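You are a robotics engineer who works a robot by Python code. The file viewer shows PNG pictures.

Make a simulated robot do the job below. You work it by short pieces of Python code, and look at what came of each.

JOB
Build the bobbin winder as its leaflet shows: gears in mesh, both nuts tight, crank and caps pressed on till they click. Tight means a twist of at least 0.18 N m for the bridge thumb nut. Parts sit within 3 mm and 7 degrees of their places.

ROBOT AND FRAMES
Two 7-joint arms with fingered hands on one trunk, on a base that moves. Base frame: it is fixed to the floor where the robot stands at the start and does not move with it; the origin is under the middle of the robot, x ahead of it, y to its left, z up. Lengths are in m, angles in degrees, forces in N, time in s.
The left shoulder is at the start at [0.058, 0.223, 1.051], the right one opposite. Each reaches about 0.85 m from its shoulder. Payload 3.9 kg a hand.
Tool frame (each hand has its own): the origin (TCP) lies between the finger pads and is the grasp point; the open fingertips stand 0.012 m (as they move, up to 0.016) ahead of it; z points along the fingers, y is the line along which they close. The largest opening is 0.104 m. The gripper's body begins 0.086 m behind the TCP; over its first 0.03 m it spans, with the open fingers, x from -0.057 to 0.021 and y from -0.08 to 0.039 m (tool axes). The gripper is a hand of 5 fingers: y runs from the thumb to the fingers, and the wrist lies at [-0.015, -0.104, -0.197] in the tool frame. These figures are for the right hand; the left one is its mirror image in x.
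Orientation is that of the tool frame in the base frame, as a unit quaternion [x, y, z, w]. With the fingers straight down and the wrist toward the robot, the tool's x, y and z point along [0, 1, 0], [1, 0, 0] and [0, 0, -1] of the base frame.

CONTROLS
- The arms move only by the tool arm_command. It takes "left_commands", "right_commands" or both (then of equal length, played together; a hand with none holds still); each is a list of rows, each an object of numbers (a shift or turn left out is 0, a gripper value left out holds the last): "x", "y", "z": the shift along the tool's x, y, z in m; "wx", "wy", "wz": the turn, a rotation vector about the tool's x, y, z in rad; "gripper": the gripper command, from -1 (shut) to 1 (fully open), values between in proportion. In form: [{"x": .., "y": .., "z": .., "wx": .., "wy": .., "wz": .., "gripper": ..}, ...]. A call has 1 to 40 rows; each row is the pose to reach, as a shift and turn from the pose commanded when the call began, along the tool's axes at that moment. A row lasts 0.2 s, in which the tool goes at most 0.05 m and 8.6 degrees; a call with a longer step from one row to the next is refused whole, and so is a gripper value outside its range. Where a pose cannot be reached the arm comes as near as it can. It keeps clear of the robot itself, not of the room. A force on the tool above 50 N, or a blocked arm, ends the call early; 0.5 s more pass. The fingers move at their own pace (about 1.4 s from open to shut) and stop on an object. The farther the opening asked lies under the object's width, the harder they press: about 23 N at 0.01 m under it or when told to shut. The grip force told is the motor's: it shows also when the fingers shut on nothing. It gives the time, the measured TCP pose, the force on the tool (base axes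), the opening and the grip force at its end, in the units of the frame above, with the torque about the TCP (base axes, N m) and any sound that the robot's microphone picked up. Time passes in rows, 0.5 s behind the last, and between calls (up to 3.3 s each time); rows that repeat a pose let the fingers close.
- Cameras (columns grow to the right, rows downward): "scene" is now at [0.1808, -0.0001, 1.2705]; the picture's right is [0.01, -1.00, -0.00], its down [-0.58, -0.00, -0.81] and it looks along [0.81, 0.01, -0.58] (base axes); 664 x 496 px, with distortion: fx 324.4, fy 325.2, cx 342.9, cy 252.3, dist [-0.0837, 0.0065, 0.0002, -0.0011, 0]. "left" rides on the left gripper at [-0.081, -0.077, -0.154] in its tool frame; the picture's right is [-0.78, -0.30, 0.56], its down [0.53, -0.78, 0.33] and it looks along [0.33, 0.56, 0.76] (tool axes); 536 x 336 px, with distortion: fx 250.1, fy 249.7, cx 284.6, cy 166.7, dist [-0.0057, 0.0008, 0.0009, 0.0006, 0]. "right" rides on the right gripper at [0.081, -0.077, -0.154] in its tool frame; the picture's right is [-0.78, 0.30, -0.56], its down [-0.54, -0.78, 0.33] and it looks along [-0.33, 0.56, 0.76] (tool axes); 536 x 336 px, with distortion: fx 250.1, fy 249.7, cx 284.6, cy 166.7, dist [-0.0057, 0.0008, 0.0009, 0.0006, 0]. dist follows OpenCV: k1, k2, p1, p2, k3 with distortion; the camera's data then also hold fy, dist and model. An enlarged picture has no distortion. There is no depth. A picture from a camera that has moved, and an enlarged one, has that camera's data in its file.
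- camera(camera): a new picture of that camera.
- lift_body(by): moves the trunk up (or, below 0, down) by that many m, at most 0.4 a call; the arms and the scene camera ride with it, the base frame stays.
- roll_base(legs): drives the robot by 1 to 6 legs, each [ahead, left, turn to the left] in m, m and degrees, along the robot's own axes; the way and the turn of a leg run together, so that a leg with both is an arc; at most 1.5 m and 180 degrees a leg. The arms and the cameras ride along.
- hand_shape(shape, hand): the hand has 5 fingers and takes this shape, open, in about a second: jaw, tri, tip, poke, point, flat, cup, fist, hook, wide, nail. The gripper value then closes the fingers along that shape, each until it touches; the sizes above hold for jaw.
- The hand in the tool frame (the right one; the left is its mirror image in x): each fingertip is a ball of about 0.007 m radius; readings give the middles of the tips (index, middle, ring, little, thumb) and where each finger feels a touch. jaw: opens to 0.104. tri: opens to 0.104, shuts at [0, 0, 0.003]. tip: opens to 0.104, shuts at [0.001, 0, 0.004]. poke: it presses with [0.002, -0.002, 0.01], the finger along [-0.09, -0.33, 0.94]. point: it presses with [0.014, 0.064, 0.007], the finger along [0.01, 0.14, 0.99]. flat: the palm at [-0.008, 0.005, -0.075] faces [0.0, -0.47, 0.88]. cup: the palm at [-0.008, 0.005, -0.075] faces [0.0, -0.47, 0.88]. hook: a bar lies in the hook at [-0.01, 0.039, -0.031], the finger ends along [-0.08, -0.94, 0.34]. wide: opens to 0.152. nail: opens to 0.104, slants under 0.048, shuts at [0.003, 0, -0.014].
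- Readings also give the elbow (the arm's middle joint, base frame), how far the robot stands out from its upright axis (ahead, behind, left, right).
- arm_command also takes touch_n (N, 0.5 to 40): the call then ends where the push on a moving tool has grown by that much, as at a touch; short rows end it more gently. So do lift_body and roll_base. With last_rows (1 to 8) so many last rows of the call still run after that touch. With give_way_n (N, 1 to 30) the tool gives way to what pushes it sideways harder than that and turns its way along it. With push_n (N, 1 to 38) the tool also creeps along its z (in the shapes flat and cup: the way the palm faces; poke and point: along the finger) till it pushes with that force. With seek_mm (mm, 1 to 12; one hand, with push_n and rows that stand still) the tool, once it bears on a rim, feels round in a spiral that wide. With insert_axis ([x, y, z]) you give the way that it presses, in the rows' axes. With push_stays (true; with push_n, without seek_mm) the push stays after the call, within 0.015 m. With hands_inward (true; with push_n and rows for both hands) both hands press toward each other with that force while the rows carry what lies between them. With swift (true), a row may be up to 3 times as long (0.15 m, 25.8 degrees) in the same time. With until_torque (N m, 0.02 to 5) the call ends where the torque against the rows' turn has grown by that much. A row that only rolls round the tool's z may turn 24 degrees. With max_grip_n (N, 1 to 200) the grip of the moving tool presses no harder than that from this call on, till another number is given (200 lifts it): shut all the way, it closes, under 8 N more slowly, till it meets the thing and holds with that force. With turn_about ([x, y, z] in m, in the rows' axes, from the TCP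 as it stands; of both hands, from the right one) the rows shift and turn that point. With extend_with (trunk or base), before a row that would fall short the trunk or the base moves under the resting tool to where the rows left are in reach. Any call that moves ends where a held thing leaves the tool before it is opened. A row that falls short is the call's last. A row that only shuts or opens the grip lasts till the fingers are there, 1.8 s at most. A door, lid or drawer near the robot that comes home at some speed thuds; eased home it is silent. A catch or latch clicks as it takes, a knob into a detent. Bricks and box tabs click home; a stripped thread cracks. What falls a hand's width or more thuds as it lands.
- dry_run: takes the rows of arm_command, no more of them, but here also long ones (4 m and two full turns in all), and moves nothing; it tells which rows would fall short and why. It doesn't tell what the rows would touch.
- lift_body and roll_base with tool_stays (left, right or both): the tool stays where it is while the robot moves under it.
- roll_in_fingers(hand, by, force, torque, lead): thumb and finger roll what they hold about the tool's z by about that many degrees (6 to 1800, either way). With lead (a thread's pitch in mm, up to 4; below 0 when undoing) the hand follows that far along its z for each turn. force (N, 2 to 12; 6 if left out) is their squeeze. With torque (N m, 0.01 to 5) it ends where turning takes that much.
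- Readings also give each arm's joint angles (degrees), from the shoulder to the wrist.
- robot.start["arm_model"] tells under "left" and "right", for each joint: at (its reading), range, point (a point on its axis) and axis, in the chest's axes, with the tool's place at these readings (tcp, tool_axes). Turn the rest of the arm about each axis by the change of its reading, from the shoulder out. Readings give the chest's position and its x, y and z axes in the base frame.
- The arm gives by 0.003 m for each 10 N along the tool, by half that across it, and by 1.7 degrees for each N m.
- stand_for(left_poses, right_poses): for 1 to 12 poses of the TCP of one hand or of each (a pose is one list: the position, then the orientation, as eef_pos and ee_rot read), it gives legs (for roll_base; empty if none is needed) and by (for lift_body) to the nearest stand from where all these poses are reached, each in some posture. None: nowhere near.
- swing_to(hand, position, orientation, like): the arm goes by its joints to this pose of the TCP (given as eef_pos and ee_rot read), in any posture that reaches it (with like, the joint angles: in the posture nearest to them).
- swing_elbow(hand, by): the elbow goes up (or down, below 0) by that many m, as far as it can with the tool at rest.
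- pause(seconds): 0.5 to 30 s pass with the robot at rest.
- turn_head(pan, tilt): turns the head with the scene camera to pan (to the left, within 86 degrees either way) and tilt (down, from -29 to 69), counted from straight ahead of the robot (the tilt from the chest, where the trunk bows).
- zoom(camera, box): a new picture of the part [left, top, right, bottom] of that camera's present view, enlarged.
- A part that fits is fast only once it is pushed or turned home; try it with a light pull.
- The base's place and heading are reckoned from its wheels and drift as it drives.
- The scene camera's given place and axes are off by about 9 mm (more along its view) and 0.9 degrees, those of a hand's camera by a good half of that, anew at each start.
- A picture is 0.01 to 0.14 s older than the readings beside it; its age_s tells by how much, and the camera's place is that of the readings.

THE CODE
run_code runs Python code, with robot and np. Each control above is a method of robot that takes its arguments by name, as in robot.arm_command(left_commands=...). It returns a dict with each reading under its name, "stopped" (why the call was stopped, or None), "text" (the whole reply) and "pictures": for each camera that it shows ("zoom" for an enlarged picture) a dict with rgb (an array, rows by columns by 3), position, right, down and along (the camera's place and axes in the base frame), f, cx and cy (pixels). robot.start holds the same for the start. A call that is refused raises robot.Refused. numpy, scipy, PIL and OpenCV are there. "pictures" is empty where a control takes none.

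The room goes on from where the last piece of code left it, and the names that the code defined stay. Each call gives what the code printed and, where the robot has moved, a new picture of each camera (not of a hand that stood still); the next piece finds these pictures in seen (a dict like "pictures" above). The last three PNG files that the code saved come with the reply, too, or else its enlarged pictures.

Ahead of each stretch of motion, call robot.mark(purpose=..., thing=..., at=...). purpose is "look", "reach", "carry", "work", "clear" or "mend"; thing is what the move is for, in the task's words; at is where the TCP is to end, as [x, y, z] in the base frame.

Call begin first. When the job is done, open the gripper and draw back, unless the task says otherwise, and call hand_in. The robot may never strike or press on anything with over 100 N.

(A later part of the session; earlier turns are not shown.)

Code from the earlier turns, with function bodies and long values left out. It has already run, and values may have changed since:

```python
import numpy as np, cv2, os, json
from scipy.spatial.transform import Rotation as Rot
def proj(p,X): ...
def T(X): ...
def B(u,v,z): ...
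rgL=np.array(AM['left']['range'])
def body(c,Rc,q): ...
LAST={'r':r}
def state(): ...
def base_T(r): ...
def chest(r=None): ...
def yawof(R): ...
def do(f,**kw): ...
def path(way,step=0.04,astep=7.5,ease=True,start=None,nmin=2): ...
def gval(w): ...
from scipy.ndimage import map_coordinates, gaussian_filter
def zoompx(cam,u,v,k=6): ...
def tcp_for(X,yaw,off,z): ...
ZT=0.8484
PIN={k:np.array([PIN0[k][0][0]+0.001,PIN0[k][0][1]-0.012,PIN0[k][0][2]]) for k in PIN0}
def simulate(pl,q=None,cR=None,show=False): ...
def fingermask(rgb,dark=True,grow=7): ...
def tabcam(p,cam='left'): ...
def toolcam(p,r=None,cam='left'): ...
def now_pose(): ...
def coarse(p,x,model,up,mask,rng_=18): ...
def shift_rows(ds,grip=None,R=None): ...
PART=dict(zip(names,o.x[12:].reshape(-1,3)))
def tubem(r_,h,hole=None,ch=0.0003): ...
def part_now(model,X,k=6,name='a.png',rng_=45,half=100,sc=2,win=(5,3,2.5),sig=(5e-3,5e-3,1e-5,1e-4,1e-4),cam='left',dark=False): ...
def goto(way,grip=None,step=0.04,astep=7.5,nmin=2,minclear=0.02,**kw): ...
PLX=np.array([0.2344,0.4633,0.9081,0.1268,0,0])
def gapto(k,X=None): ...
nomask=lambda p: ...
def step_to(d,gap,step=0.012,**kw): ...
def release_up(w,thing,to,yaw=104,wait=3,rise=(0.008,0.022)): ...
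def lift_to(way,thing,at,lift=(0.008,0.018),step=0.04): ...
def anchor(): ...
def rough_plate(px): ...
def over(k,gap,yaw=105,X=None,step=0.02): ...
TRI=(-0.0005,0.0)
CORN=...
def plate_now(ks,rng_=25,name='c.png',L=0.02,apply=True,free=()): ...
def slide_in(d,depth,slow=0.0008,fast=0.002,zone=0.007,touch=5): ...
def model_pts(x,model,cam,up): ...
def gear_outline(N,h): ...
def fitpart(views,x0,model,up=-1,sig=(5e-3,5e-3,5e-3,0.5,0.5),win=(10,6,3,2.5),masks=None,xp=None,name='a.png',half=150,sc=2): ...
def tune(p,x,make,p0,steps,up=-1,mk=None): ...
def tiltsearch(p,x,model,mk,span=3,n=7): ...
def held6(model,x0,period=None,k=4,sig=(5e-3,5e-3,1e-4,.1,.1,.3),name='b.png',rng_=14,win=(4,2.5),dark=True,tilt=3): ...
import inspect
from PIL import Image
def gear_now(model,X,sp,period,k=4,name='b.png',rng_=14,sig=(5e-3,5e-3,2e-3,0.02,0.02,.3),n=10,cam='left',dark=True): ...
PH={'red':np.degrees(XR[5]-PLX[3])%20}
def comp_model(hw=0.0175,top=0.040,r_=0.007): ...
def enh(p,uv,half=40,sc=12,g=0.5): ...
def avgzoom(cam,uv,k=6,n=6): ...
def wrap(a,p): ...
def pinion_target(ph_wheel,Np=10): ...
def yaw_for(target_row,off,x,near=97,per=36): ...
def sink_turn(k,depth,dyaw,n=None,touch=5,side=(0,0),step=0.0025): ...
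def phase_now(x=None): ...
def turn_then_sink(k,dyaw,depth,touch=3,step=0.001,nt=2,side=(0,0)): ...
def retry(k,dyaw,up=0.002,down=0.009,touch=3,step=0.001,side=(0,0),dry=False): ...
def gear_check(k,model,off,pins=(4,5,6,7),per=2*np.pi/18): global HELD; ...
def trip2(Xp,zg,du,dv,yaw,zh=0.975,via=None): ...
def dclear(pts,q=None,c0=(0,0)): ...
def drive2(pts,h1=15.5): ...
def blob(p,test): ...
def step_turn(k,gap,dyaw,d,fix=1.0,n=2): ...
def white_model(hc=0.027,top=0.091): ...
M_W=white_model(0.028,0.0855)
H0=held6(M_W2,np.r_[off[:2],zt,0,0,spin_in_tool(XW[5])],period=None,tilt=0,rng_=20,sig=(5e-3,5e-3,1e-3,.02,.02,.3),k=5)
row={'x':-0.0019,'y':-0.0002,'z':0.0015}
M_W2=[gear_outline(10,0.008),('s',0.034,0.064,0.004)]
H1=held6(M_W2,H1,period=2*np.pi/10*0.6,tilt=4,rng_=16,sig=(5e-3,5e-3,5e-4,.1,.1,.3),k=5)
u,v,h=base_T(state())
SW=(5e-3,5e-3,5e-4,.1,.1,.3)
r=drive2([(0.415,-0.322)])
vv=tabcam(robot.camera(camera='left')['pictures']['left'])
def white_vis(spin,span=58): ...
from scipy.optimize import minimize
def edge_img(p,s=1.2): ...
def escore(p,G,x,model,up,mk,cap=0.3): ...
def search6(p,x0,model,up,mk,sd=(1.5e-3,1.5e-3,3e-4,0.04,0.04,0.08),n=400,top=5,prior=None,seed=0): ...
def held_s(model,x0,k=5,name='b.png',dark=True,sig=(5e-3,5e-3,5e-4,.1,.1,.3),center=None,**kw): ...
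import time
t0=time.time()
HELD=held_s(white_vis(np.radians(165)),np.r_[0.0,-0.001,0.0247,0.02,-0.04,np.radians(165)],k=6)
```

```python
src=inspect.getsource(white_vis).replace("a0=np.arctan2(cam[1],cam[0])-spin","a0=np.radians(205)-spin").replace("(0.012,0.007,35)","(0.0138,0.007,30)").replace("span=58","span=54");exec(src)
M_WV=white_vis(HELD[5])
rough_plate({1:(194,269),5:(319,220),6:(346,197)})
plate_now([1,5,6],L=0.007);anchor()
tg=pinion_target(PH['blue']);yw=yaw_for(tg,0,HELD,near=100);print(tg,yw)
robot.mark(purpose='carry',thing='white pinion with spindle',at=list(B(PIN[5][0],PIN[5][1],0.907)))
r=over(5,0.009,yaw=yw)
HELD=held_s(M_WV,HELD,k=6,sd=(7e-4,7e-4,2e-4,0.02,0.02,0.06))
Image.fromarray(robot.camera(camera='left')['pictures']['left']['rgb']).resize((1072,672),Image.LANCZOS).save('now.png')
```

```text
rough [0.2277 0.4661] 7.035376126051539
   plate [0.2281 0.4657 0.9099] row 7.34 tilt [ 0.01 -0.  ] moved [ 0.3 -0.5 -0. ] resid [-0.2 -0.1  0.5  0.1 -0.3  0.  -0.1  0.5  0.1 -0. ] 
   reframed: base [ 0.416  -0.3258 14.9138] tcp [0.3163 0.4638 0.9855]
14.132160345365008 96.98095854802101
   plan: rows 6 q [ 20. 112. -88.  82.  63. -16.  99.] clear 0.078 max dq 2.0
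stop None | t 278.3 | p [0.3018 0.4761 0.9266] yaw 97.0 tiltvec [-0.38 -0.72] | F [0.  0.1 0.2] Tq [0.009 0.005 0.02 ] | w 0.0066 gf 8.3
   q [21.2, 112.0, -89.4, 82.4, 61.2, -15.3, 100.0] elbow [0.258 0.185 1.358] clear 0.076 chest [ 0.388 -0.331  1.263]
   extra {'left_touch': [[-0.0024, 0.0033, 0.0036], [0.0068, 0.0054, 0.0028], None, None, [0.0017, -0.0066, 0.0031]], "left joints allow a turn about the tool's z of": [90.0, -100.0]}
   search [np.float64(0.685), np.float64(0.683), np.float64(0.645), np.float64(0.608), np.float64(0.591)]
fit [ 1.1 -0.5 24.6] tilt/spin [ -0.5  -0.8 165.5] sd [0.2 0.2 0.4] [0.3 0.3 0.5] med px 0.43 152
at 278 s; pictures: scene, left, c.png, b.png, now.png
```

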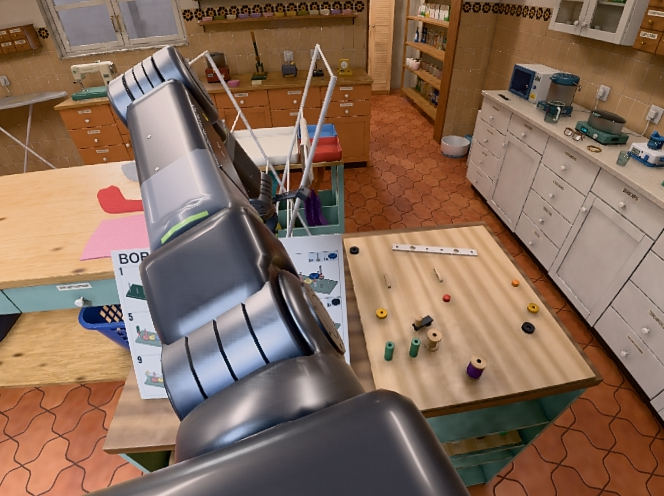

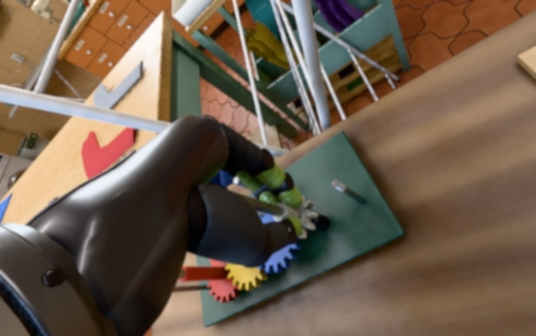

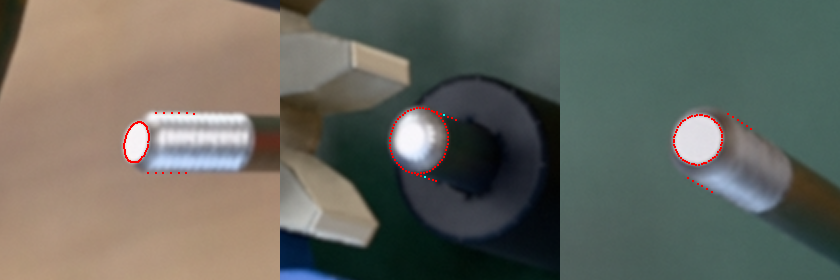

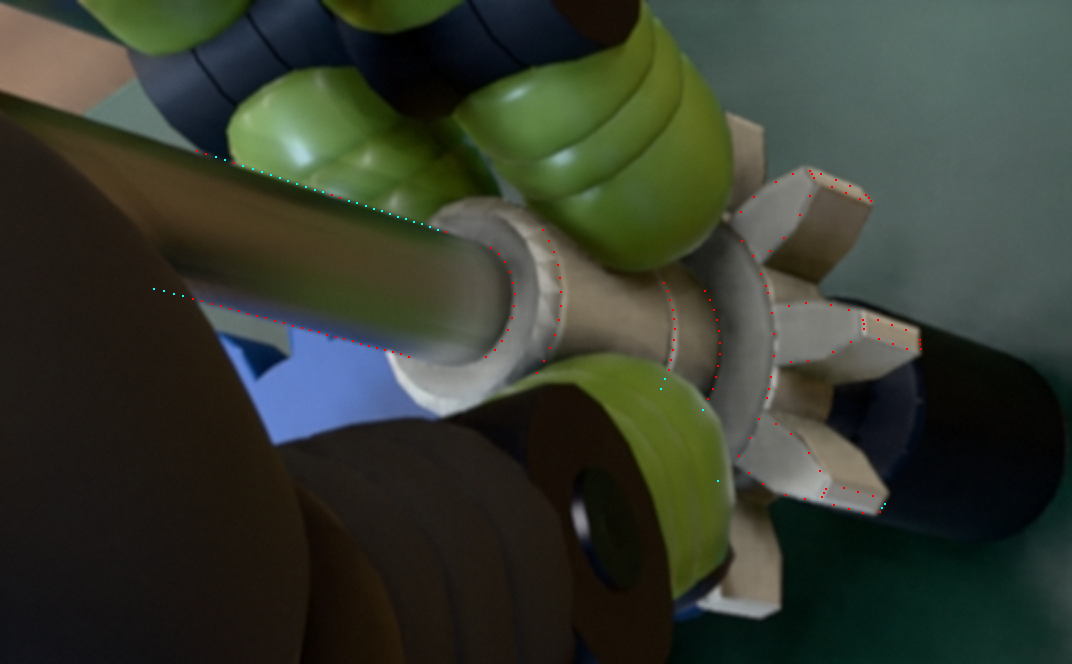

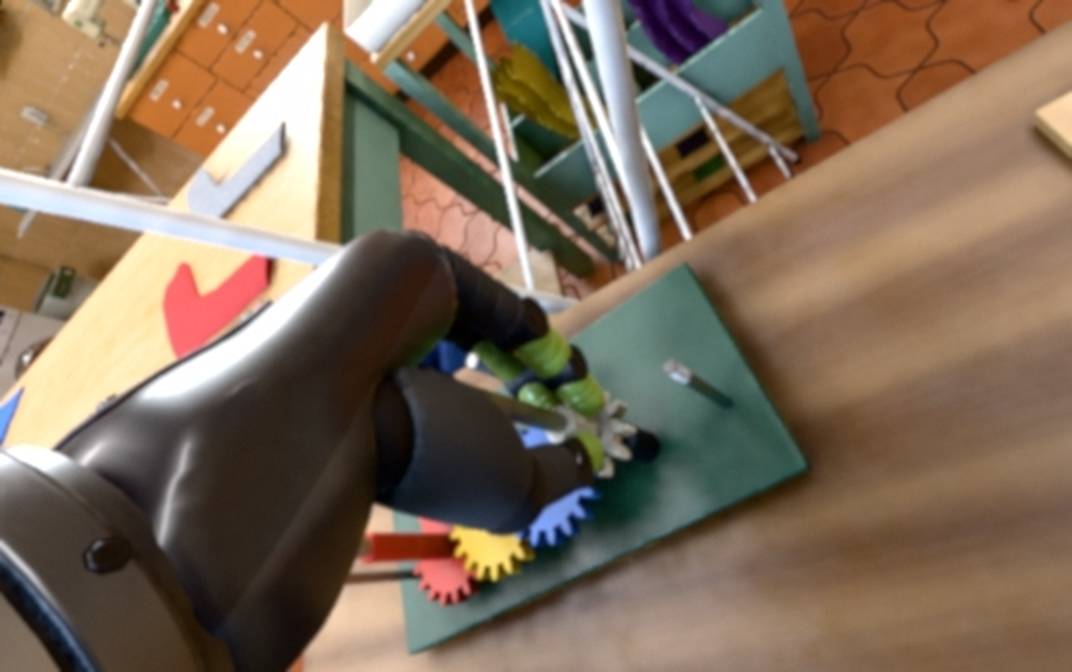

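```python
print(CORN)
plate_now([6,'f6',7]+[k for k in CORN if k[1]=='R' or k=='NL'],L=0.007)
d=gapto(5);print(wrap(tg-phase_now(),36))
```

```text
{'FR': array([ 0.123 , -0.0465, -0.0545]), 'BR': array([ 0.123 ,  0.074 , -0.0545]), 'FL': array([-0.123 , -0.0465, -0.0545]), 'BL': array([-0.123 ,  0.074 , -0.0545])}
   plate [0.239  0.4689 0.9098] row 6.95 tilt [ 1.22 -0.08] moved [-0.2  0.2 -0.1] resid [ 0.  -0.6 -0.9 -4.7  0.1 -0.1  0.5  8.8 -0.  10.5 -0.2  0.3  7.1 -0.5] BAD FIT
Traceback (most recent call last):
  File "code188", line 2, in <module>
    plate_now([6,'f6',7]+[k for k in CORN if k[1]=='R' or k=='NL'],L=0.007)
    ~~~~~~~~~^^^^^^^^^^^^^^^^^^^^^^^^^^^^^^^^^^^^^^^^^^^^^^^^^^^^^^^^^^^^^^
  File "code121", line 39, in plate_now
    LAST['plateobs']=ob;assert ok
                               ^^
AssertionError
at 278 s; pictures: c.png
```

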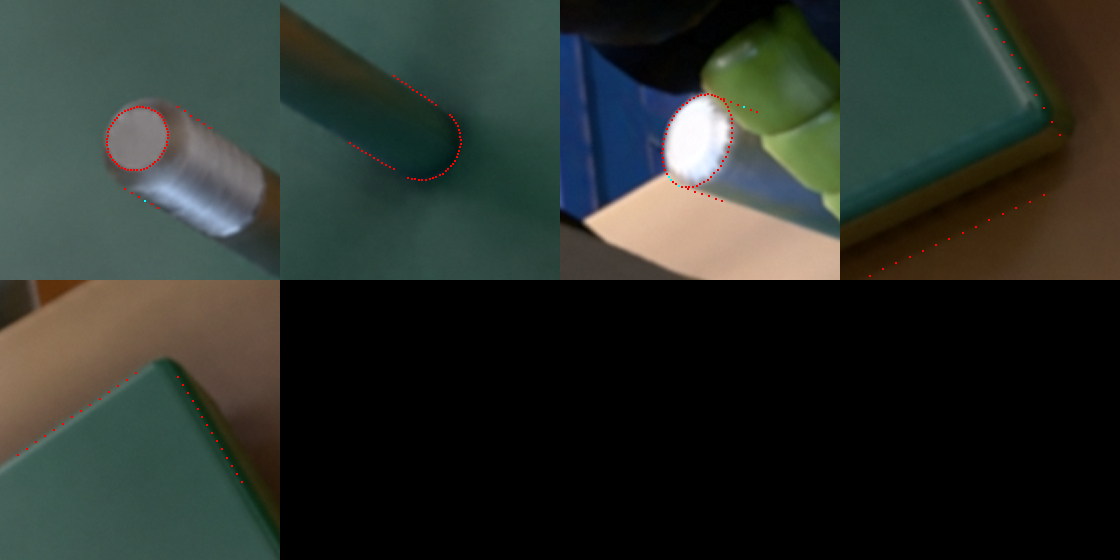

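```python
plate_now([6,7],L=0.005,free=('f6',),name=None)
d=gapto(5);print(wrap(tg-phase_now(),36))
M_SP=[('s',0.002,0.020,0.008),('c',0.0005,0.008,'near'),('c',0.0268,0.008,'near')]
Xs=part_now(M_SP,np.r_[PIN[5][:2],0.8554],rng_=8,half=120,sc=3,win=(4,2.5));print((Xs-PIN[5])*1e3)
```

```text
plate [0.2393 0.4683 0.9114] row 6.82 tilt [0.06 0.03] moved [ 0.1 -0.4  1.6] resid [-0.2 -0.   0.4  0.1  1.9  0.   0.3  0.2] 
    f6 seen - model [-0.12  0.42  0.  ]
   pin - part (mm) [ 0.43  0.46 -7.34] lean [ 0.1 -0.1]
-0.46649328775904664
fit [301.1 476.7 855.4] tilt/spin [-0. -0.] sd [0.1 0.1 0. ] [0. 0.] med px 0.28 80
[ -0.723    0.8249 -40.0076]
at 278 s; pictures: a.png
```

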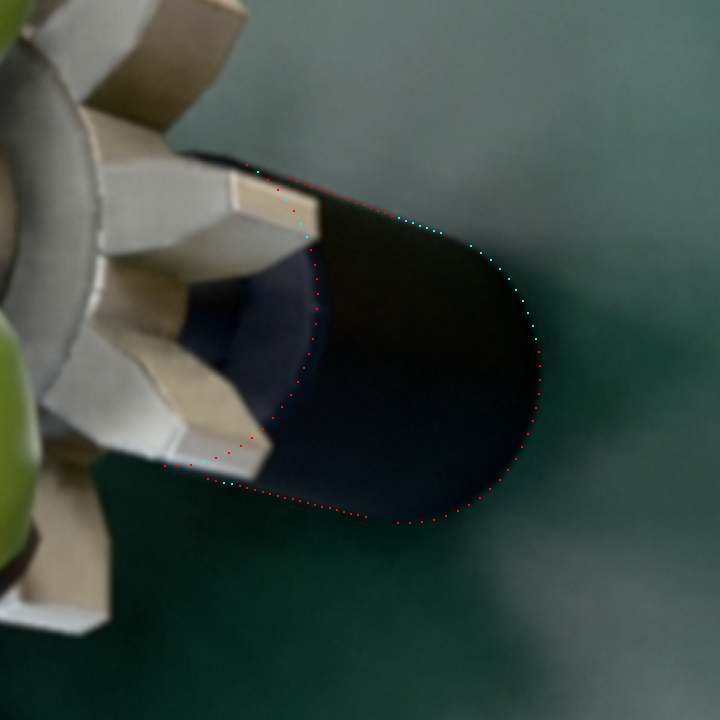

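```python
r=step_to(np.array([0.0001,0.0008,-0.0081]),0.002)
plate_now([6,7,'f6'],L=0.005)
HELD=held_s(M_WV,HELD,k=6,sd=(7e-4,7e-4,2e-4,0.02,0.02,0.06))
d=gapto(5);print(wrap(tg-phase_now(),36))
Xs=part_now(M_SP,np.r_[PIN[5][:2],PLX[2]-0.0545],rng_=8,half=120,sc=3,win=(4,2.5),name=None);print((Xs-PIN[5])*1e3)
```

```text
stop None | t 279.2 | p [0.3034 0.4776 0.921 ] yaw 97.1 tiltvec [-0.38 -0.72] | F [ 0.8  0.  -0.2] Tq [ 0.    -0.022  0.01 ] | w 0.0057 gf 8.7
   q [21.7, 111.0, -89.7, 81.5, 60.6, -15.4, 100.6] elbow [0.255 0.189 1.357] clear 0.074 chest [ 0.388 -0.331  1.263]
   extra {'left_touch': [[-0.0036, 0.0031, 0.0044], [0.0062, 0.0056, 0.0029], None, None, [0.0022, -0.0067, 0.0032]], "left joints allow a turn about the tool's z of": [90.0, -100.0]}
   plate [0.2391 0.4677 0.9106] row 6.81 tilt [0.13 0.06] moved [-0.1 -0.7 -0.8] resid [-0.4 -0.2  0.4  0.1  0.2  0.3  0.9 -0.   0.8  0.3] 
   search [np.float64(0.658), np.float64(0.649), np.float64(0.644), np.float64(0.615), np.float64(0.614)]
fit [ 1.1 -0.9 24.4] tilt/spin [  0.7   0.4 166.6] sd [0.2 0.2 0.4] [0.3 0.3 0.5] med px 0.44 147
   pin - part (mm) [-1.15 -0.18 -2.57] lean [1.2 1.3]
0.5207992441417915
fit [301.7 475.3 856.1] tilt/spin [-0. -0.] sd [0.1 0.1 0. ] [0. 0.] med px 0.32 83
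[  0.0079   0.1598 -38.4521]
at 279 s; pictures: scene, left, c.png, b.png
```

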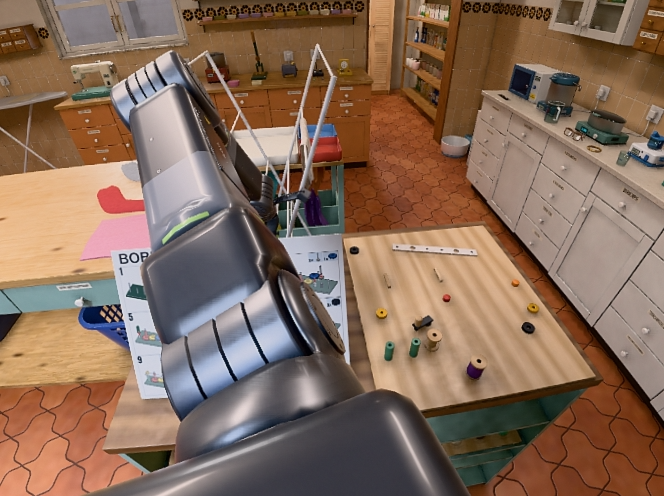

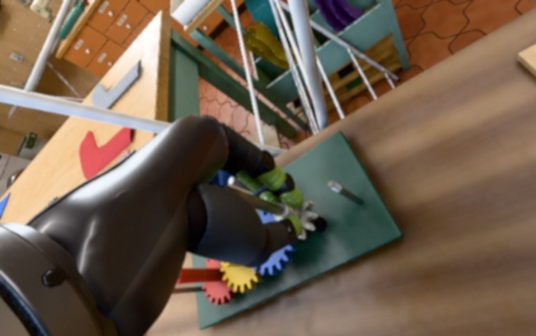

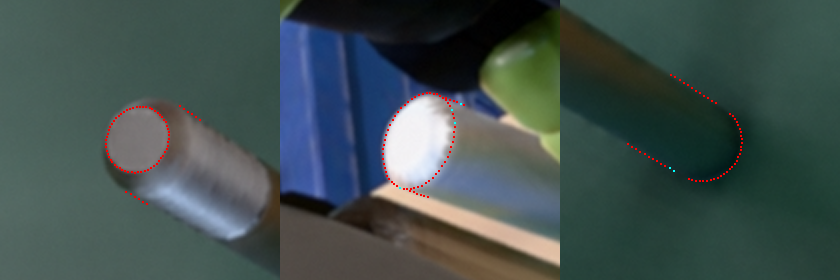

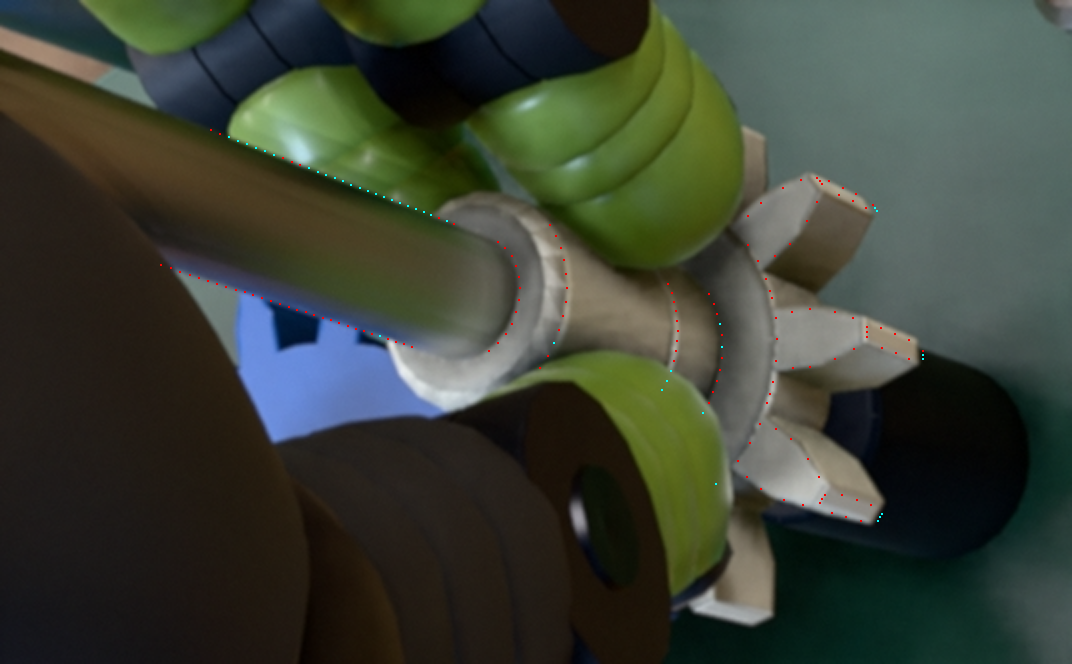

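```python
r=slide_in(np.array([-0.001,-0.0003,-0.0025]),0.0118,touch=4,zone=0.012)
plate_now([6,'f6'],L=0.005,name=None)
HELD=held_s(M_WV,HELD,k=6,sd=(1e-3,1e-3,6e-4,0.03,0.03,0.06),sig=(5e-3,5e-3,1.5e-3,.1,.1,.3))
d=gapto(5);print(wrap(tg-phase_now(),36))
```

```text
stop None | t 283.2 | p [0.301  0.4769 0.9078] yaw 97.1 tiltvec [-0.49 -0.75] | F [-0.4 -0.2  0.1] Tq [-0.005  0.054 -0.02 ] | w 0.0067 gf 8.5
   q [23.7, 109.1, -91.9, 80.2, 57.2, -15.5, 103.4] elbow [0.257 0.19  1.345] clear 0.068 chest [ 0.388 -0.331  1.263]
   extra {'left_touch': [[-0.0038, 0.0036, 0.003], [0.0068, 0.0062, 0.0039], None, None, [0.0014, -0.0071, 0.0034]], "left joints allow a turn about the tool's z of": [80.0, -100.0]}
   plate [0.2387 0.469  0.9095] row 6.81 tilt [0.12 0.09] moved [-0.4  1.4 -1.2] resid [-0.3 -0.3  0.6  0.6 -0.6 -0.   0.7  0.5] 
   search [np.float64(0.652), np.float64(0.637), np.float64(0.623), np.float64(0.601), np.float64(0.593)]
fit [ 1.4 -0.6 23.1] tilt/spin [ -1.    2.9 166. ] sd [0.3 0.3 0.8] [0.3 0.3 0.5] med px 0.44 147
   pin - part (mm) [ 0.7  -0.01  9.26] lean [ 4.1 -0.2]
-0.243988769583936
at 283 s; pictures: scene, left, b.png
```

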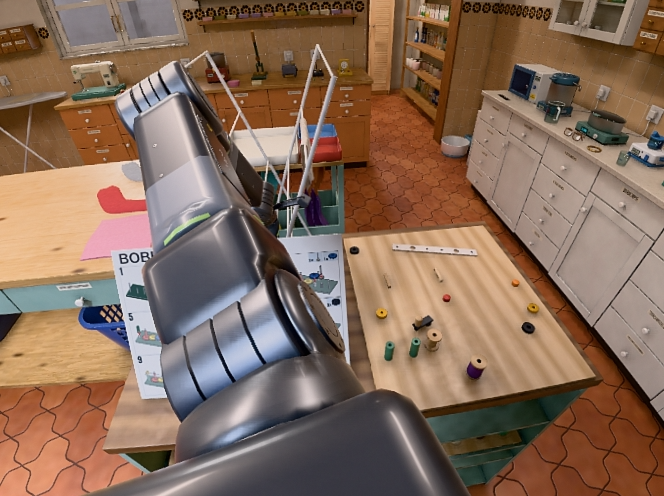

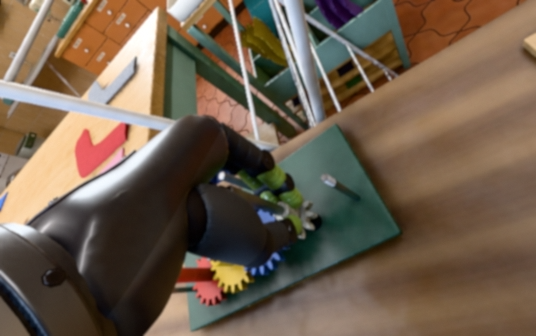

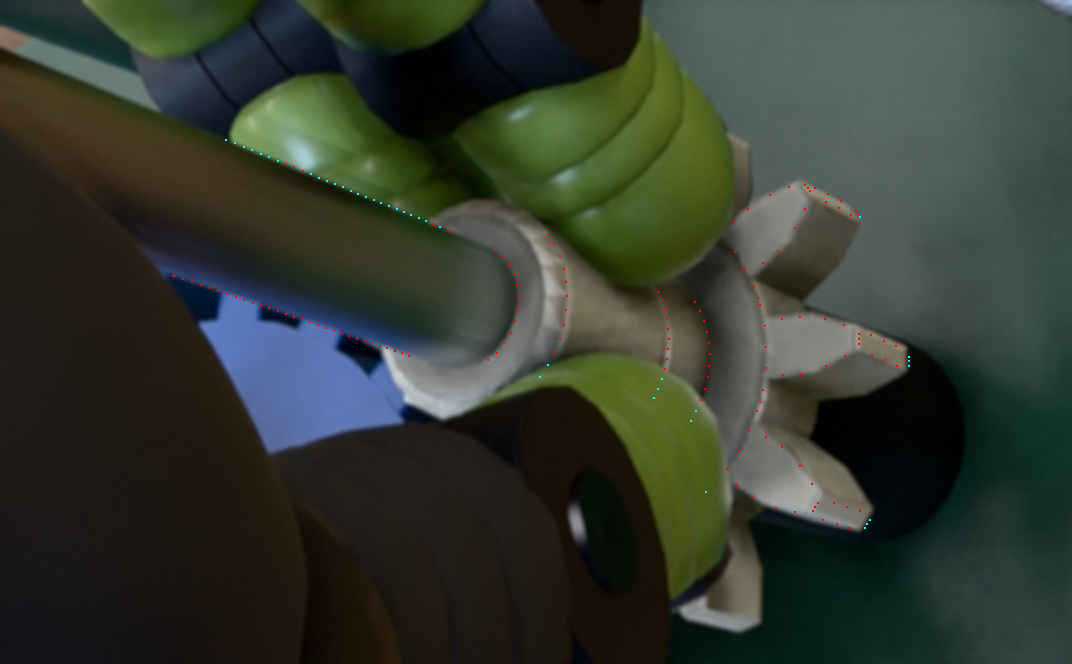

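```python
r=do('arm_command',left_commands=shift_rows([(-0.0007,0,-0.0007),(-0.0012,0,-0.0014),(-0.0012,0,-0.002)]),touch_n=3)
spw=np.radians(phase_now())+PLX[3]
p0=now_pose()[0]
r=release_up(0.032,'white pinion with spindle',(0.305,0.462,1.012),yaw=102,wait=3,rise=(0.008,0.025,0.05,0.075,0.09))
Image.fromarray(robot.camera(camera='left')['pictures']['left']['rgb']).resize((1072,672),Image.LANCZOS).save('now.png')
XWl=gear_now(M_W,np.r_[PIN[5][:2],0.8819],spw,2*np.pi/10*0.6,k=6,sig=(5e-3,5e-3,2e-3,0.05,0.05,.3),dark=False)
print((XWl[:3]-PIN[5])*1e3)
```

```text
stop None | t 284.1 | p [0.3005 0.4761 0.9048] yaw 97.0 tiltvec [-0.38 -0.72] | F [ 0.8  1.2 -0.5] Tq [ 0.031 -0.018  0.04 ] | w 0.0069 gf 8.3
   q [24.2, 108.9, -92.6, 80.1, 56.3, -15.3, 104.2] elbow [0.254 0.193 1.344] clear 0.066 chest [ 0.388 -0.331  1.263]
   extra {'left_touch': [[-0.0025, 0.0043, 0.0036], [0.0072, 0.0059, 0.003], None, None, [0.0008, -0.0076, 0.0025]], "left joints allow a turn about the tool's z of": [80.0, -100.0]}
   plan [ 13. 125. -81.  92.  76. -18.  94.] 0.066 8.9
stop None | t 287.7 | p [0.3033 0.4615 1.0119] yaw 102.1 tiltvec [-0.36 -0.01] | F [ 0.5 -0.3 -0.4] Tq [0.04  0.009 0.02 ] | w 0.0339 gf 0.0
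   q [9.9, 125.5, -80.5, 91.7, 77.6, -16.2, 94.2] elbow [0.276 0.158 1.432] clear 0.11 chest [ 0.389 -0.329  1.262]
   extra {"left joints allow a turn about the tool's z of": [110.0, -100.0]}
fit [301.1 476.5 879.7] tilt/spin [ 0.5  0.6 23.4] sd [0.3 0.2 0.9] [0.1 0.1 0.2] med px 0.34 294
[ -0.129   -0.0822 -13.7077]
at 288 s; pictures: scene, left, now.png, b.png
```

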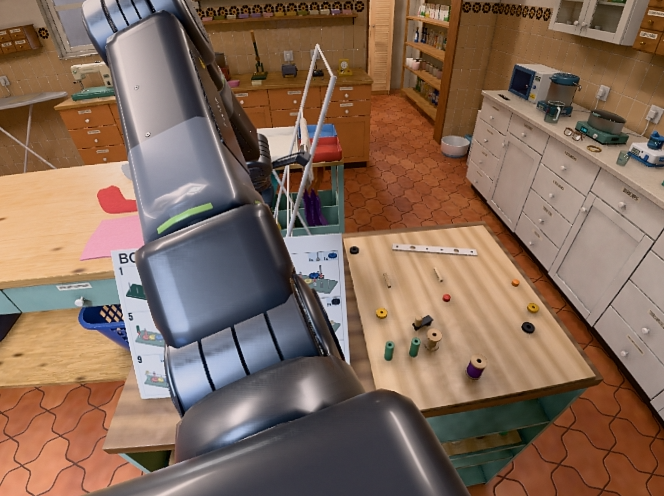

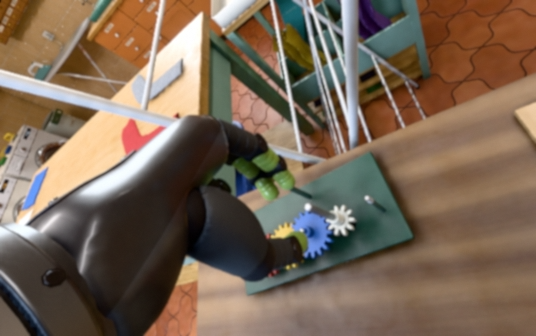

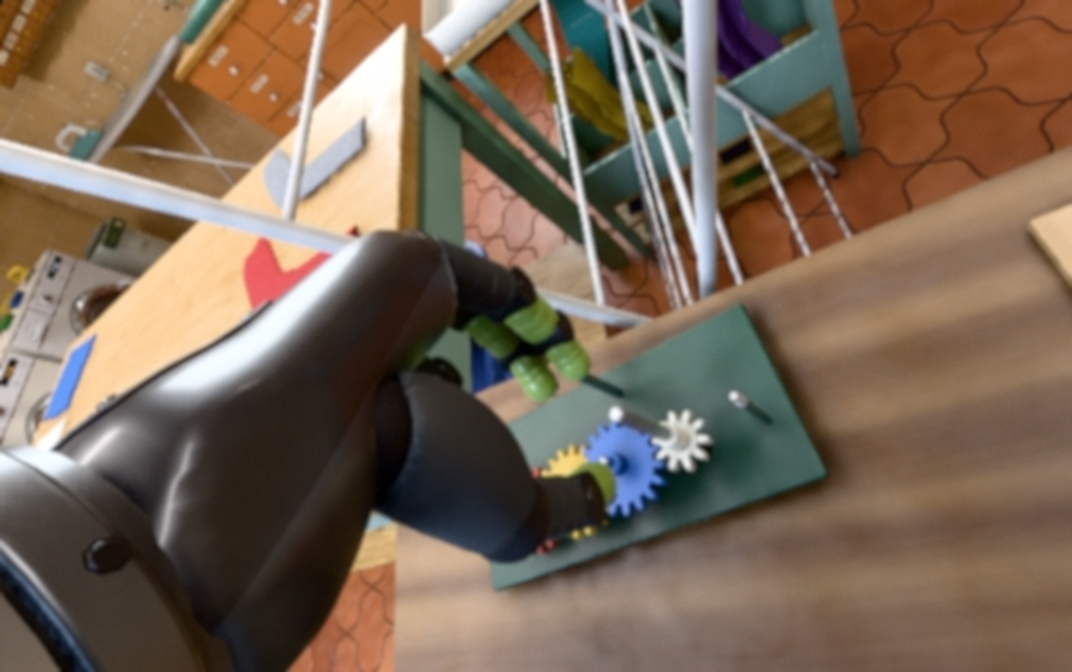

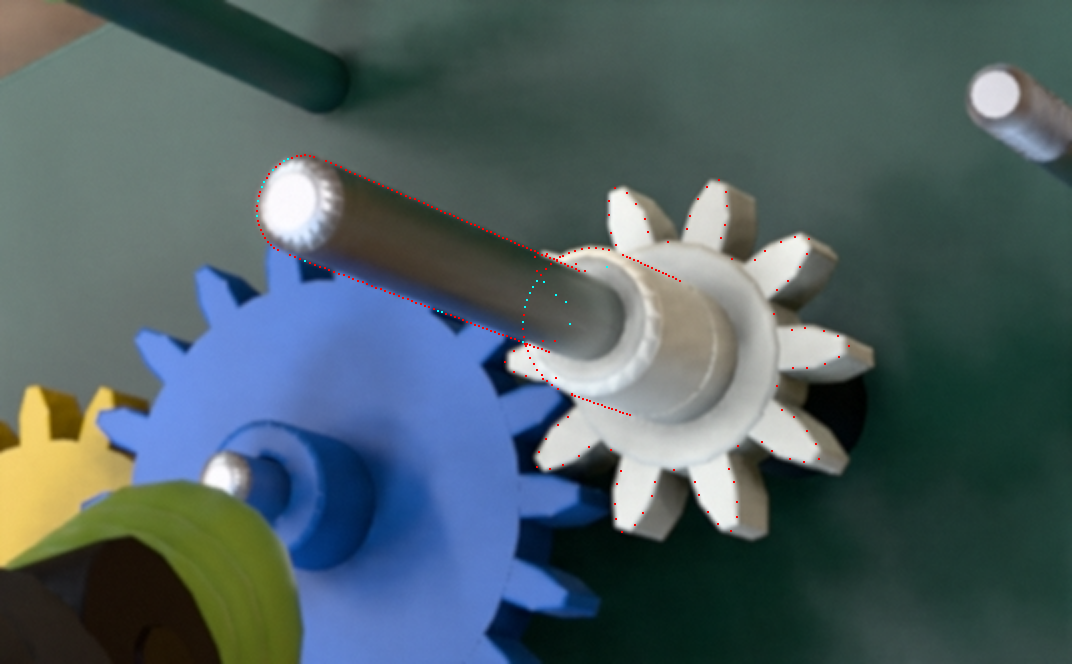

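```python
v=tabcam(robot.camera(camera='scene')['pictures']['scene'],'scene')
uv=proj(v,np.array([0.59,0.15,0.87]))[0];pg=tabcam(zoompx('scene',*uv,k=6),'scene')
Image.fromarray(pg['rgb']).resize((1328,996),Image.LANCZOS).save('a.png')
u0,v0,_=base_T(state())
for n in ('green1','green2'):
  for bu,bv in ((0.66,-0.46),(0.70,-0.46),(0.68,-0.50),(0.72,-0.50)):
    for yaw in (90,105): print(n,end=' ');trip2(PART[n],0.893,bu-u0,bv-v0,yaw,zh=0.96)
```

```text
green1 du 0.24 dv -0.13 yaw 90 rows 12 q [  60.  129. -125.  127.    5.  -44.  129.] elbow [ 0.38 -0.02  1.35] clear 0.013 margin 17 dq 13.3 back [  8. 126. -80.  92.  76. -15.  97.]
green1 du 0.24 dv -0.13 yaw 105 rows 12 q [  47.  121. -116.  128.   14.  -53.  146.] elbow [0.42 0.01 1.36] clear 0.008 margin 16 dq 11.9 back [  9. 126. -80.  92.  76. -16.  96.]
green1 du 0.28 dv -0.13 yaw 90 rows 12 q [  67.  137. -129.  124.    5.  -38.  120.] elbow [ 0.38 -0.07  1.34] clear 0.021 margin 10 dq 13.6 back [  7. 126. -80.  92.  76. -15.  97.]
green1 du 0.28 dv -0.13 yaw 105 rows 12 q [  56.  129. -125.  126.   10.  -48.  139.] elbow [ 0.42 -0.02  1.36] clear 0.008 margin 18 dq 12.3 back [  8. 126. -80.  92.  76. -16.  96.]
green1 du 0.26 dv -0.17 yaw 90 rows 11 q [  61.  130. -123.  119.   10.  -36.  123.] elbow [ 0.39 -0.07  1.35] clear 0.021 margin 17 dq 13.7 back [  7. 126. -80.  92.  76. -15.  97.]
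green1 du 0.26 dv -0.17 yaw 105 rows 11 q [  49.  123. -116.  120.   17.  -45.  140.] elbow [ 0.44 -0.03  1.36] clear 0.008 margin 24 dq 12.1 back [  9. 126. -80.  92.  76. -16.  96.]
green1 du 0.30 dv -0.17 yaw 90 rows 11 q [  67.  136. -127.  116.   10.  -30.  115.] elbow [ 0.41 -0.1   1.34] clear 0.021 margin 11 dq 14.1 back [  7. 126. -80.  92.  76. -15.  97.]
green1 du 0.30 dv -0.17 yaw 105 rows 11 q [  57.  129. -123.  118.   15.  -40.  134.] elbow [ 0.44 -0.06  1.36] clear 0.008 margin 18 dq 12.6 back [  8. 126. -80.  92.  76. -15.  97.]
green2 du 0.24 dv -0.13 yaw 90 rows 12 q [  46.  118. -111.  129.    9.  -51.  138.] elbow [0.43 0.02 1.35] clear 0.033 margin 15 dq 12.6 back [  9. 126. -80.  92.  76. -16.  96.]
green2 du 0.24 dv -0.13 yaw 105 rows 12 q [ 34. 114. -99. 129.  21. -58. 149.] elbow [0.47 0.04 1.36] clear 0.035 margin 15 dq 11.2 back [  9. 126. -80.  92.  76. -16.  96.]
green2 du 0.28 dv -0.13 yaw 90 rows 12 q [  56.  126. -122.  128.    6.  -46.  132.] elbow [ 0.43 -0.01  1.35] clear 0.061 margin 16 dq 13.1 back [  8. 126. -80.  92.  76. -16.  96.]
green2 du 0.28 dv -0.13 yaw 105 rows 12 q [  43.  119. -111.  129.   16.  -54.  148.] elbow [0.48 0.02 1.36] clear 0.062 margin 15 dq 11.7 back [  9. 126. -80.  92.  76. -16.  96.]
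green2 du 0.26 dv -0.17 yaw 90 rows 11 q [  49.  120. -112.  121.   12.  -42.  132.] elbow [ 0.44 -0.03  1.35] clear 0.043 margin 23 dq 13.0 back [  9. 126. -80.  92.  76. -16.  96.]
green2 du 0.26 dv -0.17 yaw 105 rows 11 q [  36.  116. -101.  122.   23.  -50.  145.] elbow [ 0.48 -0.    1.36] clear 0.044 margin 22 dq 11.3 back [  9. 126. -80.  92.  76. -16.  96.]
green2 du 0.30 dv -0.17 yaw 90 rows 11 q [  58.  127. -121.  119.   10.  -38.  126.] elbow [ 0.45 -0.06  1.35] clear 0.07 margin 20 dq 13.5 back [  8. 126. -80.  92.  76. -15.  97.]
green2 du 0.30 dv -0.17 yaw 105 rows 11 q [  45.  121. -112.  121.   18.  -46.  142.] elbow [ 0.49 -0.02  1.36] clear 0.062 margin 23 dq 11.9 back [  9. 126. -80.  92.  76. -16.  96.]
at 288 s; pictures: a.png
```

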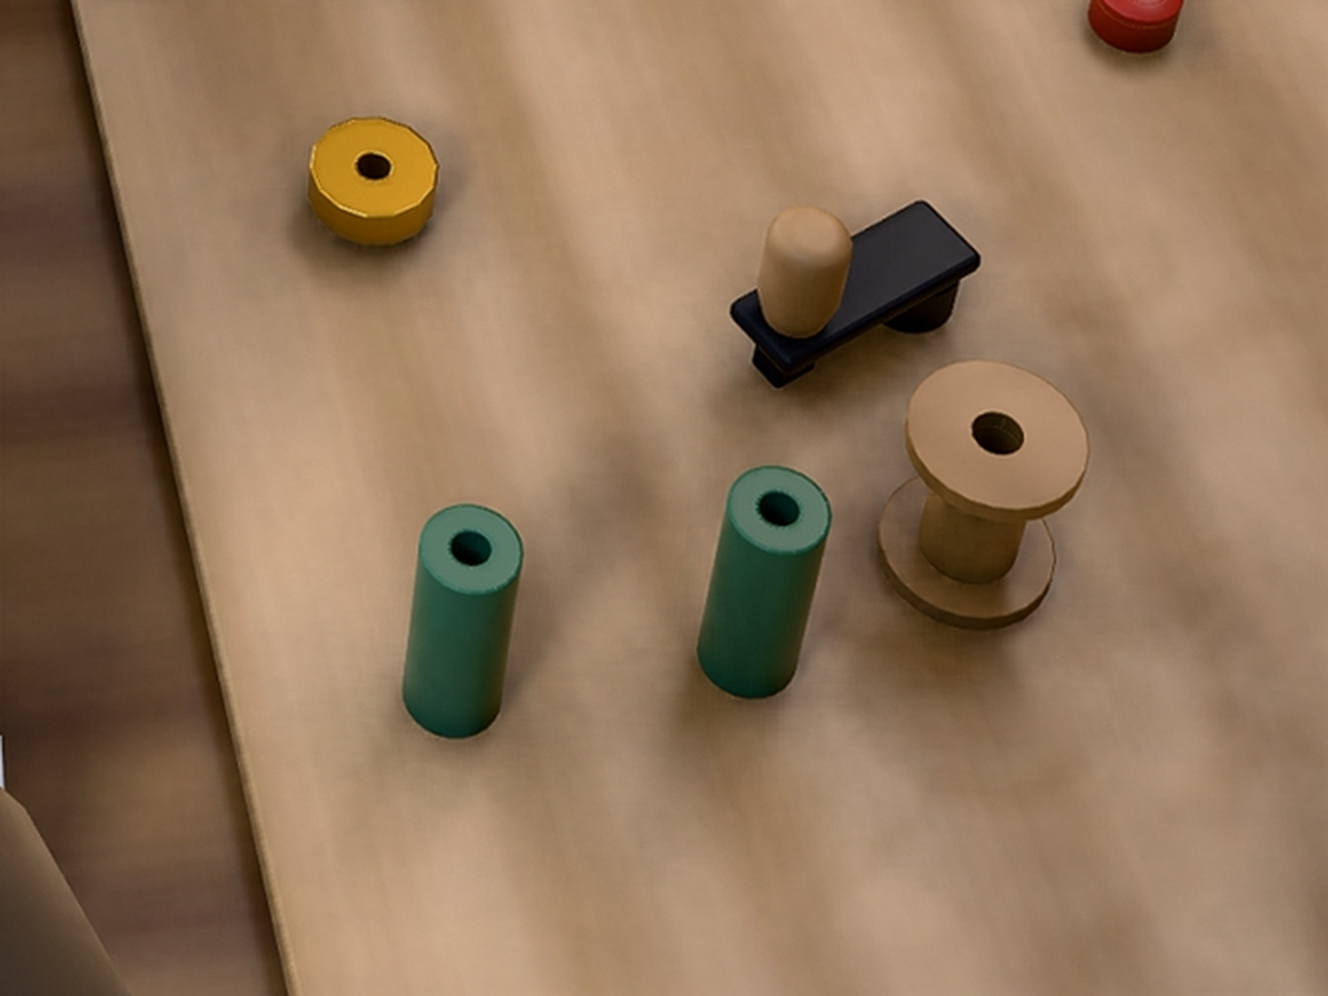

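```python
def moved(bu,bv,bh,cR=None,st=None):
    u,v,h=base_T(state());Rz=Rot.from_rotvec([0,0,np.radians(bh-h)]).as_matrix();c,Rc=cR or chest();st=st or now_pose();o=np.array([u,v,0]);n=np.array([bu,bv,0])
    return (n+Rz@(c-o),Rz@Rc),(n+Rz@(st[0]-o),Rz@st[1])
def trip3(b,way,q=None,st=None,show=False):
    cR,st=moved(*b,st=st);q=np.array(state()['left_joint angles'] if q is None else q,float)
    pl=path(way,start=st);q1,m1,mx=simulate(pl,q,cR,show);q2,m2,_=simulate(pl[::-1]+[st],q1,cR);mg=np.minimum(q1-rgL[:,0],rgL[:,1]-q1).min()
    print(np.round(b,2),'tcp0',st[0].round(2),round(yawof(st[1])),'rows',len(pl),'q',q1.round(0),'elbow',body(*cR,q1)[3][3].round(2),'clear',m1,'margin %.0f'%mg,'dq',mx,'back',q2.round(0))
for b in ((0.46,-0.322,15),(0.38,-0.322,15),(0.30,-0.322,15),(0.22,-0.322,15),(0.30,-0.322,0),(0.2,-0.322,0),(0.12,-0.31,-15)):
    trip3(b,[((0.346,0.481,1.0),52),((0.346,0.481,0.90),52)])
print()
for b in ((0.68,-0.50,15.5),(0.66,-0.50,15.5),(0.66,-0.53,15.5)):
    for yaw in (80,90): trip3(b,[((0.565,0.17,0.97),yaw+5),((0.546,0.122,0.94),yaw),((0.546,0.122,0.893),yaw)])
```

```text
[ 0.46 -0.32 15.  ] tcp0 [0.35 0.47 1.01] 102 rows 12 q [  95.  119. -125.   65.  125.  -28.  -36.] elbow [0.2  0.15 1.24] clear 0.029 margin 22 dq 29.0 back [-22. 130. -76.  92. 114.   5.  77.]
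[ 0.38 -0.32 15.  ] tcp0 [0.27 0.47 1.01] 102 rows 12 q [  76.  108. -118.   71.  130.  -17.  -25.] elbow [0.17 0.18 1.27] clear 0.058 margin 29 dq 22.3 back [-24. 130. -76.  92. 109.   6.  83.]
[ 0.3  -0.32 15.  ] tcp0 [0.19 0.47 1.01] 102 rows 12 q [ 40. 100. -88.  72. 123. -12.  -6.] elbow [0.15 0.21 1.29] clear 0.073 margin 41 dq 16.4 back [  8. 126. -80.  92.  76. -16.  96.]
[ 0.22 -0.32 15.  ] tcp0 [0.11 0.47 1.01] 102 rows 13 q [  8.  93. -47.  69.  93. -19.  22.] elbow [0.1  0.22 1.27] clear 0.068 margin 54 dq 13.4 back [  8. 126. -80.  92.  76. -16.  96.]
[ 0.3  -0.32  0.  ] tcp0 [0.4  0.47 1.01] 87 rows 10 q [  15.  107. -106.   73.   80.   25.   65.] elbow [0.29 0.22 1.34] clear 0.091 margin 40 dq 11.2 back [ 13. 125. -81.  92.  76. -18.  94.]
[ 0.2  -0.32  0.  ] tcp0 [0.3  0.47 1.01] 87 rows 10 q [  56.  107. -110.   73.  118.   -9.    6.] elbow [0.14 0.22 1.3 ] clear 0.082 margin 37 dq 18.9 back [  5. 126. -79.  92.  76. -14.  98.]
[  0.12  -0.31 -15.  ] tcp0 [0.42 0.43 1.01] 72 rows 8 q [  70.  118. -125.   72.  111.   -9.   15.] elbow [0.13 0.23 1.3 ] clear 0.083 margin 22 dq 34.2 back [-23. 130. -76.  92. 111.   5.  81.]

[ 0.68 -0.5  15.5 ] tcp0 [0.56 0.29 1.01] 103 rows 8 q [  65.  132. -125.  117.    7.  -28.  113.] elbow [ 0.38 -0.08  1.34] clear 0.018 margin 15 dq 15.7 back [  6. 126. -80.  92.  76. -14.  97.]
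[ 0.68 -0.5  15.5 ] tcp0 [0.56 0.29 1.01] 103 rows 8 q [  58.  128. -122.  119.    8.  -36.  127.] elbow [ 0.4  -0.06  1.35] clear 0.021 margin 19 dq 14.3 back [  7. 126. -80.  92.  76. -15.  97.]
[ 0.66 -0.5  15.5 ] tcp0 [0.54 0.29 1.01] 103 rows 8 q [  61.  129. -122.  118.    6.  -31.  118.] elbow [ 0.37 -0.07  1.34] clear 0.018 margin 18 dq 15.0 back [  7. 126. -80.  92.  76. -15.  97.]
[ 0.66 -0.5  15.5 ] tcp0 [0.54 0.29 1.01] 103 rows 8 q [  52.  124. -117.  120.    8.  -38.  132.] elbow [ 0.4  -0.04  1.36] clear 0.021 margin 23 dq 13.5 back [  8. 126. -80.  92.  76. -15.  97.]
[ 0.66 -0.53 15.5 ] tcp0 [0.54 0.26 1.01] 103 rows 8 q [  60.  126. -120.  112.   11.  -27.  116.] elbow [ 0.38 -0.09  1.34] clear 0.016 margin 21 dq 14.7 back [  7. 126. -80.  92.  76. -15.  97.]
[ 0.66 -0.53 15.5 ] tcp0 [0.54 0.26 1.01] 103 rows 8 q [  51.  122. -115.  114.   12.  -34.  130.] elbow [ 0.41 -0.06  1.36] clear 0.017 margin 25 dq 13.1 back [  8. 126. -80.  92.  76. -15.  97.]
at 288 s; pictures: none, as the robot has not moved
```

```python
exec(inspect.getsource(body).replace("[(0,0,0),(0,-0.055,0),(0,0.06,0),(0.045,0.06,-0.02)]","[(0,0,0),(0,-0.04,-0.01),(0,0.045,-0.02),(0.036,0.035,-0.04),(0.046,0.035,-0.07)]"))
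M_G=tubem(0.008,0.048,0.0034)
for n in ('green1','green2'):
    X=np.r_[PART[n][:2]+[0.005,0.005],ZT];mk=nomask(pg);x0=coarse(pg,np.r_[X,0,0],M_G,1,mk,30)
    xg=fitpart([pg],x0,M_G,up=1,sig=(.01,.01,1e-5,1e-4,1e-4),win=(4,2),name=None,masks=[mk]);print(tune(pg,xg,lambda r_,h:tubem(r_,h,0.0034),(0.008,0.048),(0.0002,0.0005),up=1))
u0,v0,_=base_T(state());print(dclear([(0.68-u0,-0.50-v0)]),dclear([(0.62-u0,-0.37-v0),(0.68-u0,-0.50-v0)]))
robot.mark(purpose='reach',thing='green post',at=list(B(0.546,0.122,0.935)))
r=drive2([(0.63,-0.365),(0.68,-0.50)])
r=goto([((0.562,0.17,0.975),90),(tcp_for((0.549,0.123,0),85,TRI,0.94),85)],grip=gval(0.034))
Image.fromarray(robot.camera(camera='left')['pictures']['left']['rgb']).resize((1072,672),Image.LANCZOS).save('now.png')
```

```text
fit [547.4 125.8 848.4] tilt/spin [-0.  0.] sd [0.1 0.1 0. ] [0. 0.] med px 0.99 208
[0.0088 0.0485]
fit [602.8 126.4 848.4] tilt/spin [-0.  0.] sd [0.1 0.1 0. ] [0. 0.] med px 0.81 200
[0.0088 0.0485]
0.01 0.039
stop None | t 291.0 | p [0.5574 0.284  1.0123] yaw 102.9 tiltvec [0. 0.] | F [ 0.5  0.6 -0.1] Tq [0.027 0.036 0.01 ] | w 0.0339 gf 0.0
   q [10.0, 125.5, -80.6, 91.7, 77.7, -16.0, 94.1] elbow [ 0.532 -0.021  1.434] clear 0.031 chest [ 0.653 -0.507  1.262]
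   base [ 0.6824 -0.4998 15.6138] min clear 0.041
   plan: rows 7 q [  52.  134. -113.  122.   16.  -29.  116.] clear 0.028 max dq 14.5
stop None | t 293.0 | p [0.5476 0.1237 0.9392] yaw 85.3 tiltvec [0.18 0.27] | F [-0.2 -0.  -0.8] Tq [ 0.018  0.009 -0.01 ] | w 0.0351 gf 0.1
   q [53.6, 134.4, -113.3, 121.4, 15.9, -29.7, 115.5] elbow [ 0.394 -0.092  1.388] clear 0.025 chest [ 0.652 -0.506  1.263]
   extra {"left joints allow a turn about the tool's z of": [360.0, -120.0]}
at 293 s; pictures: scene, right, left, now.png
```

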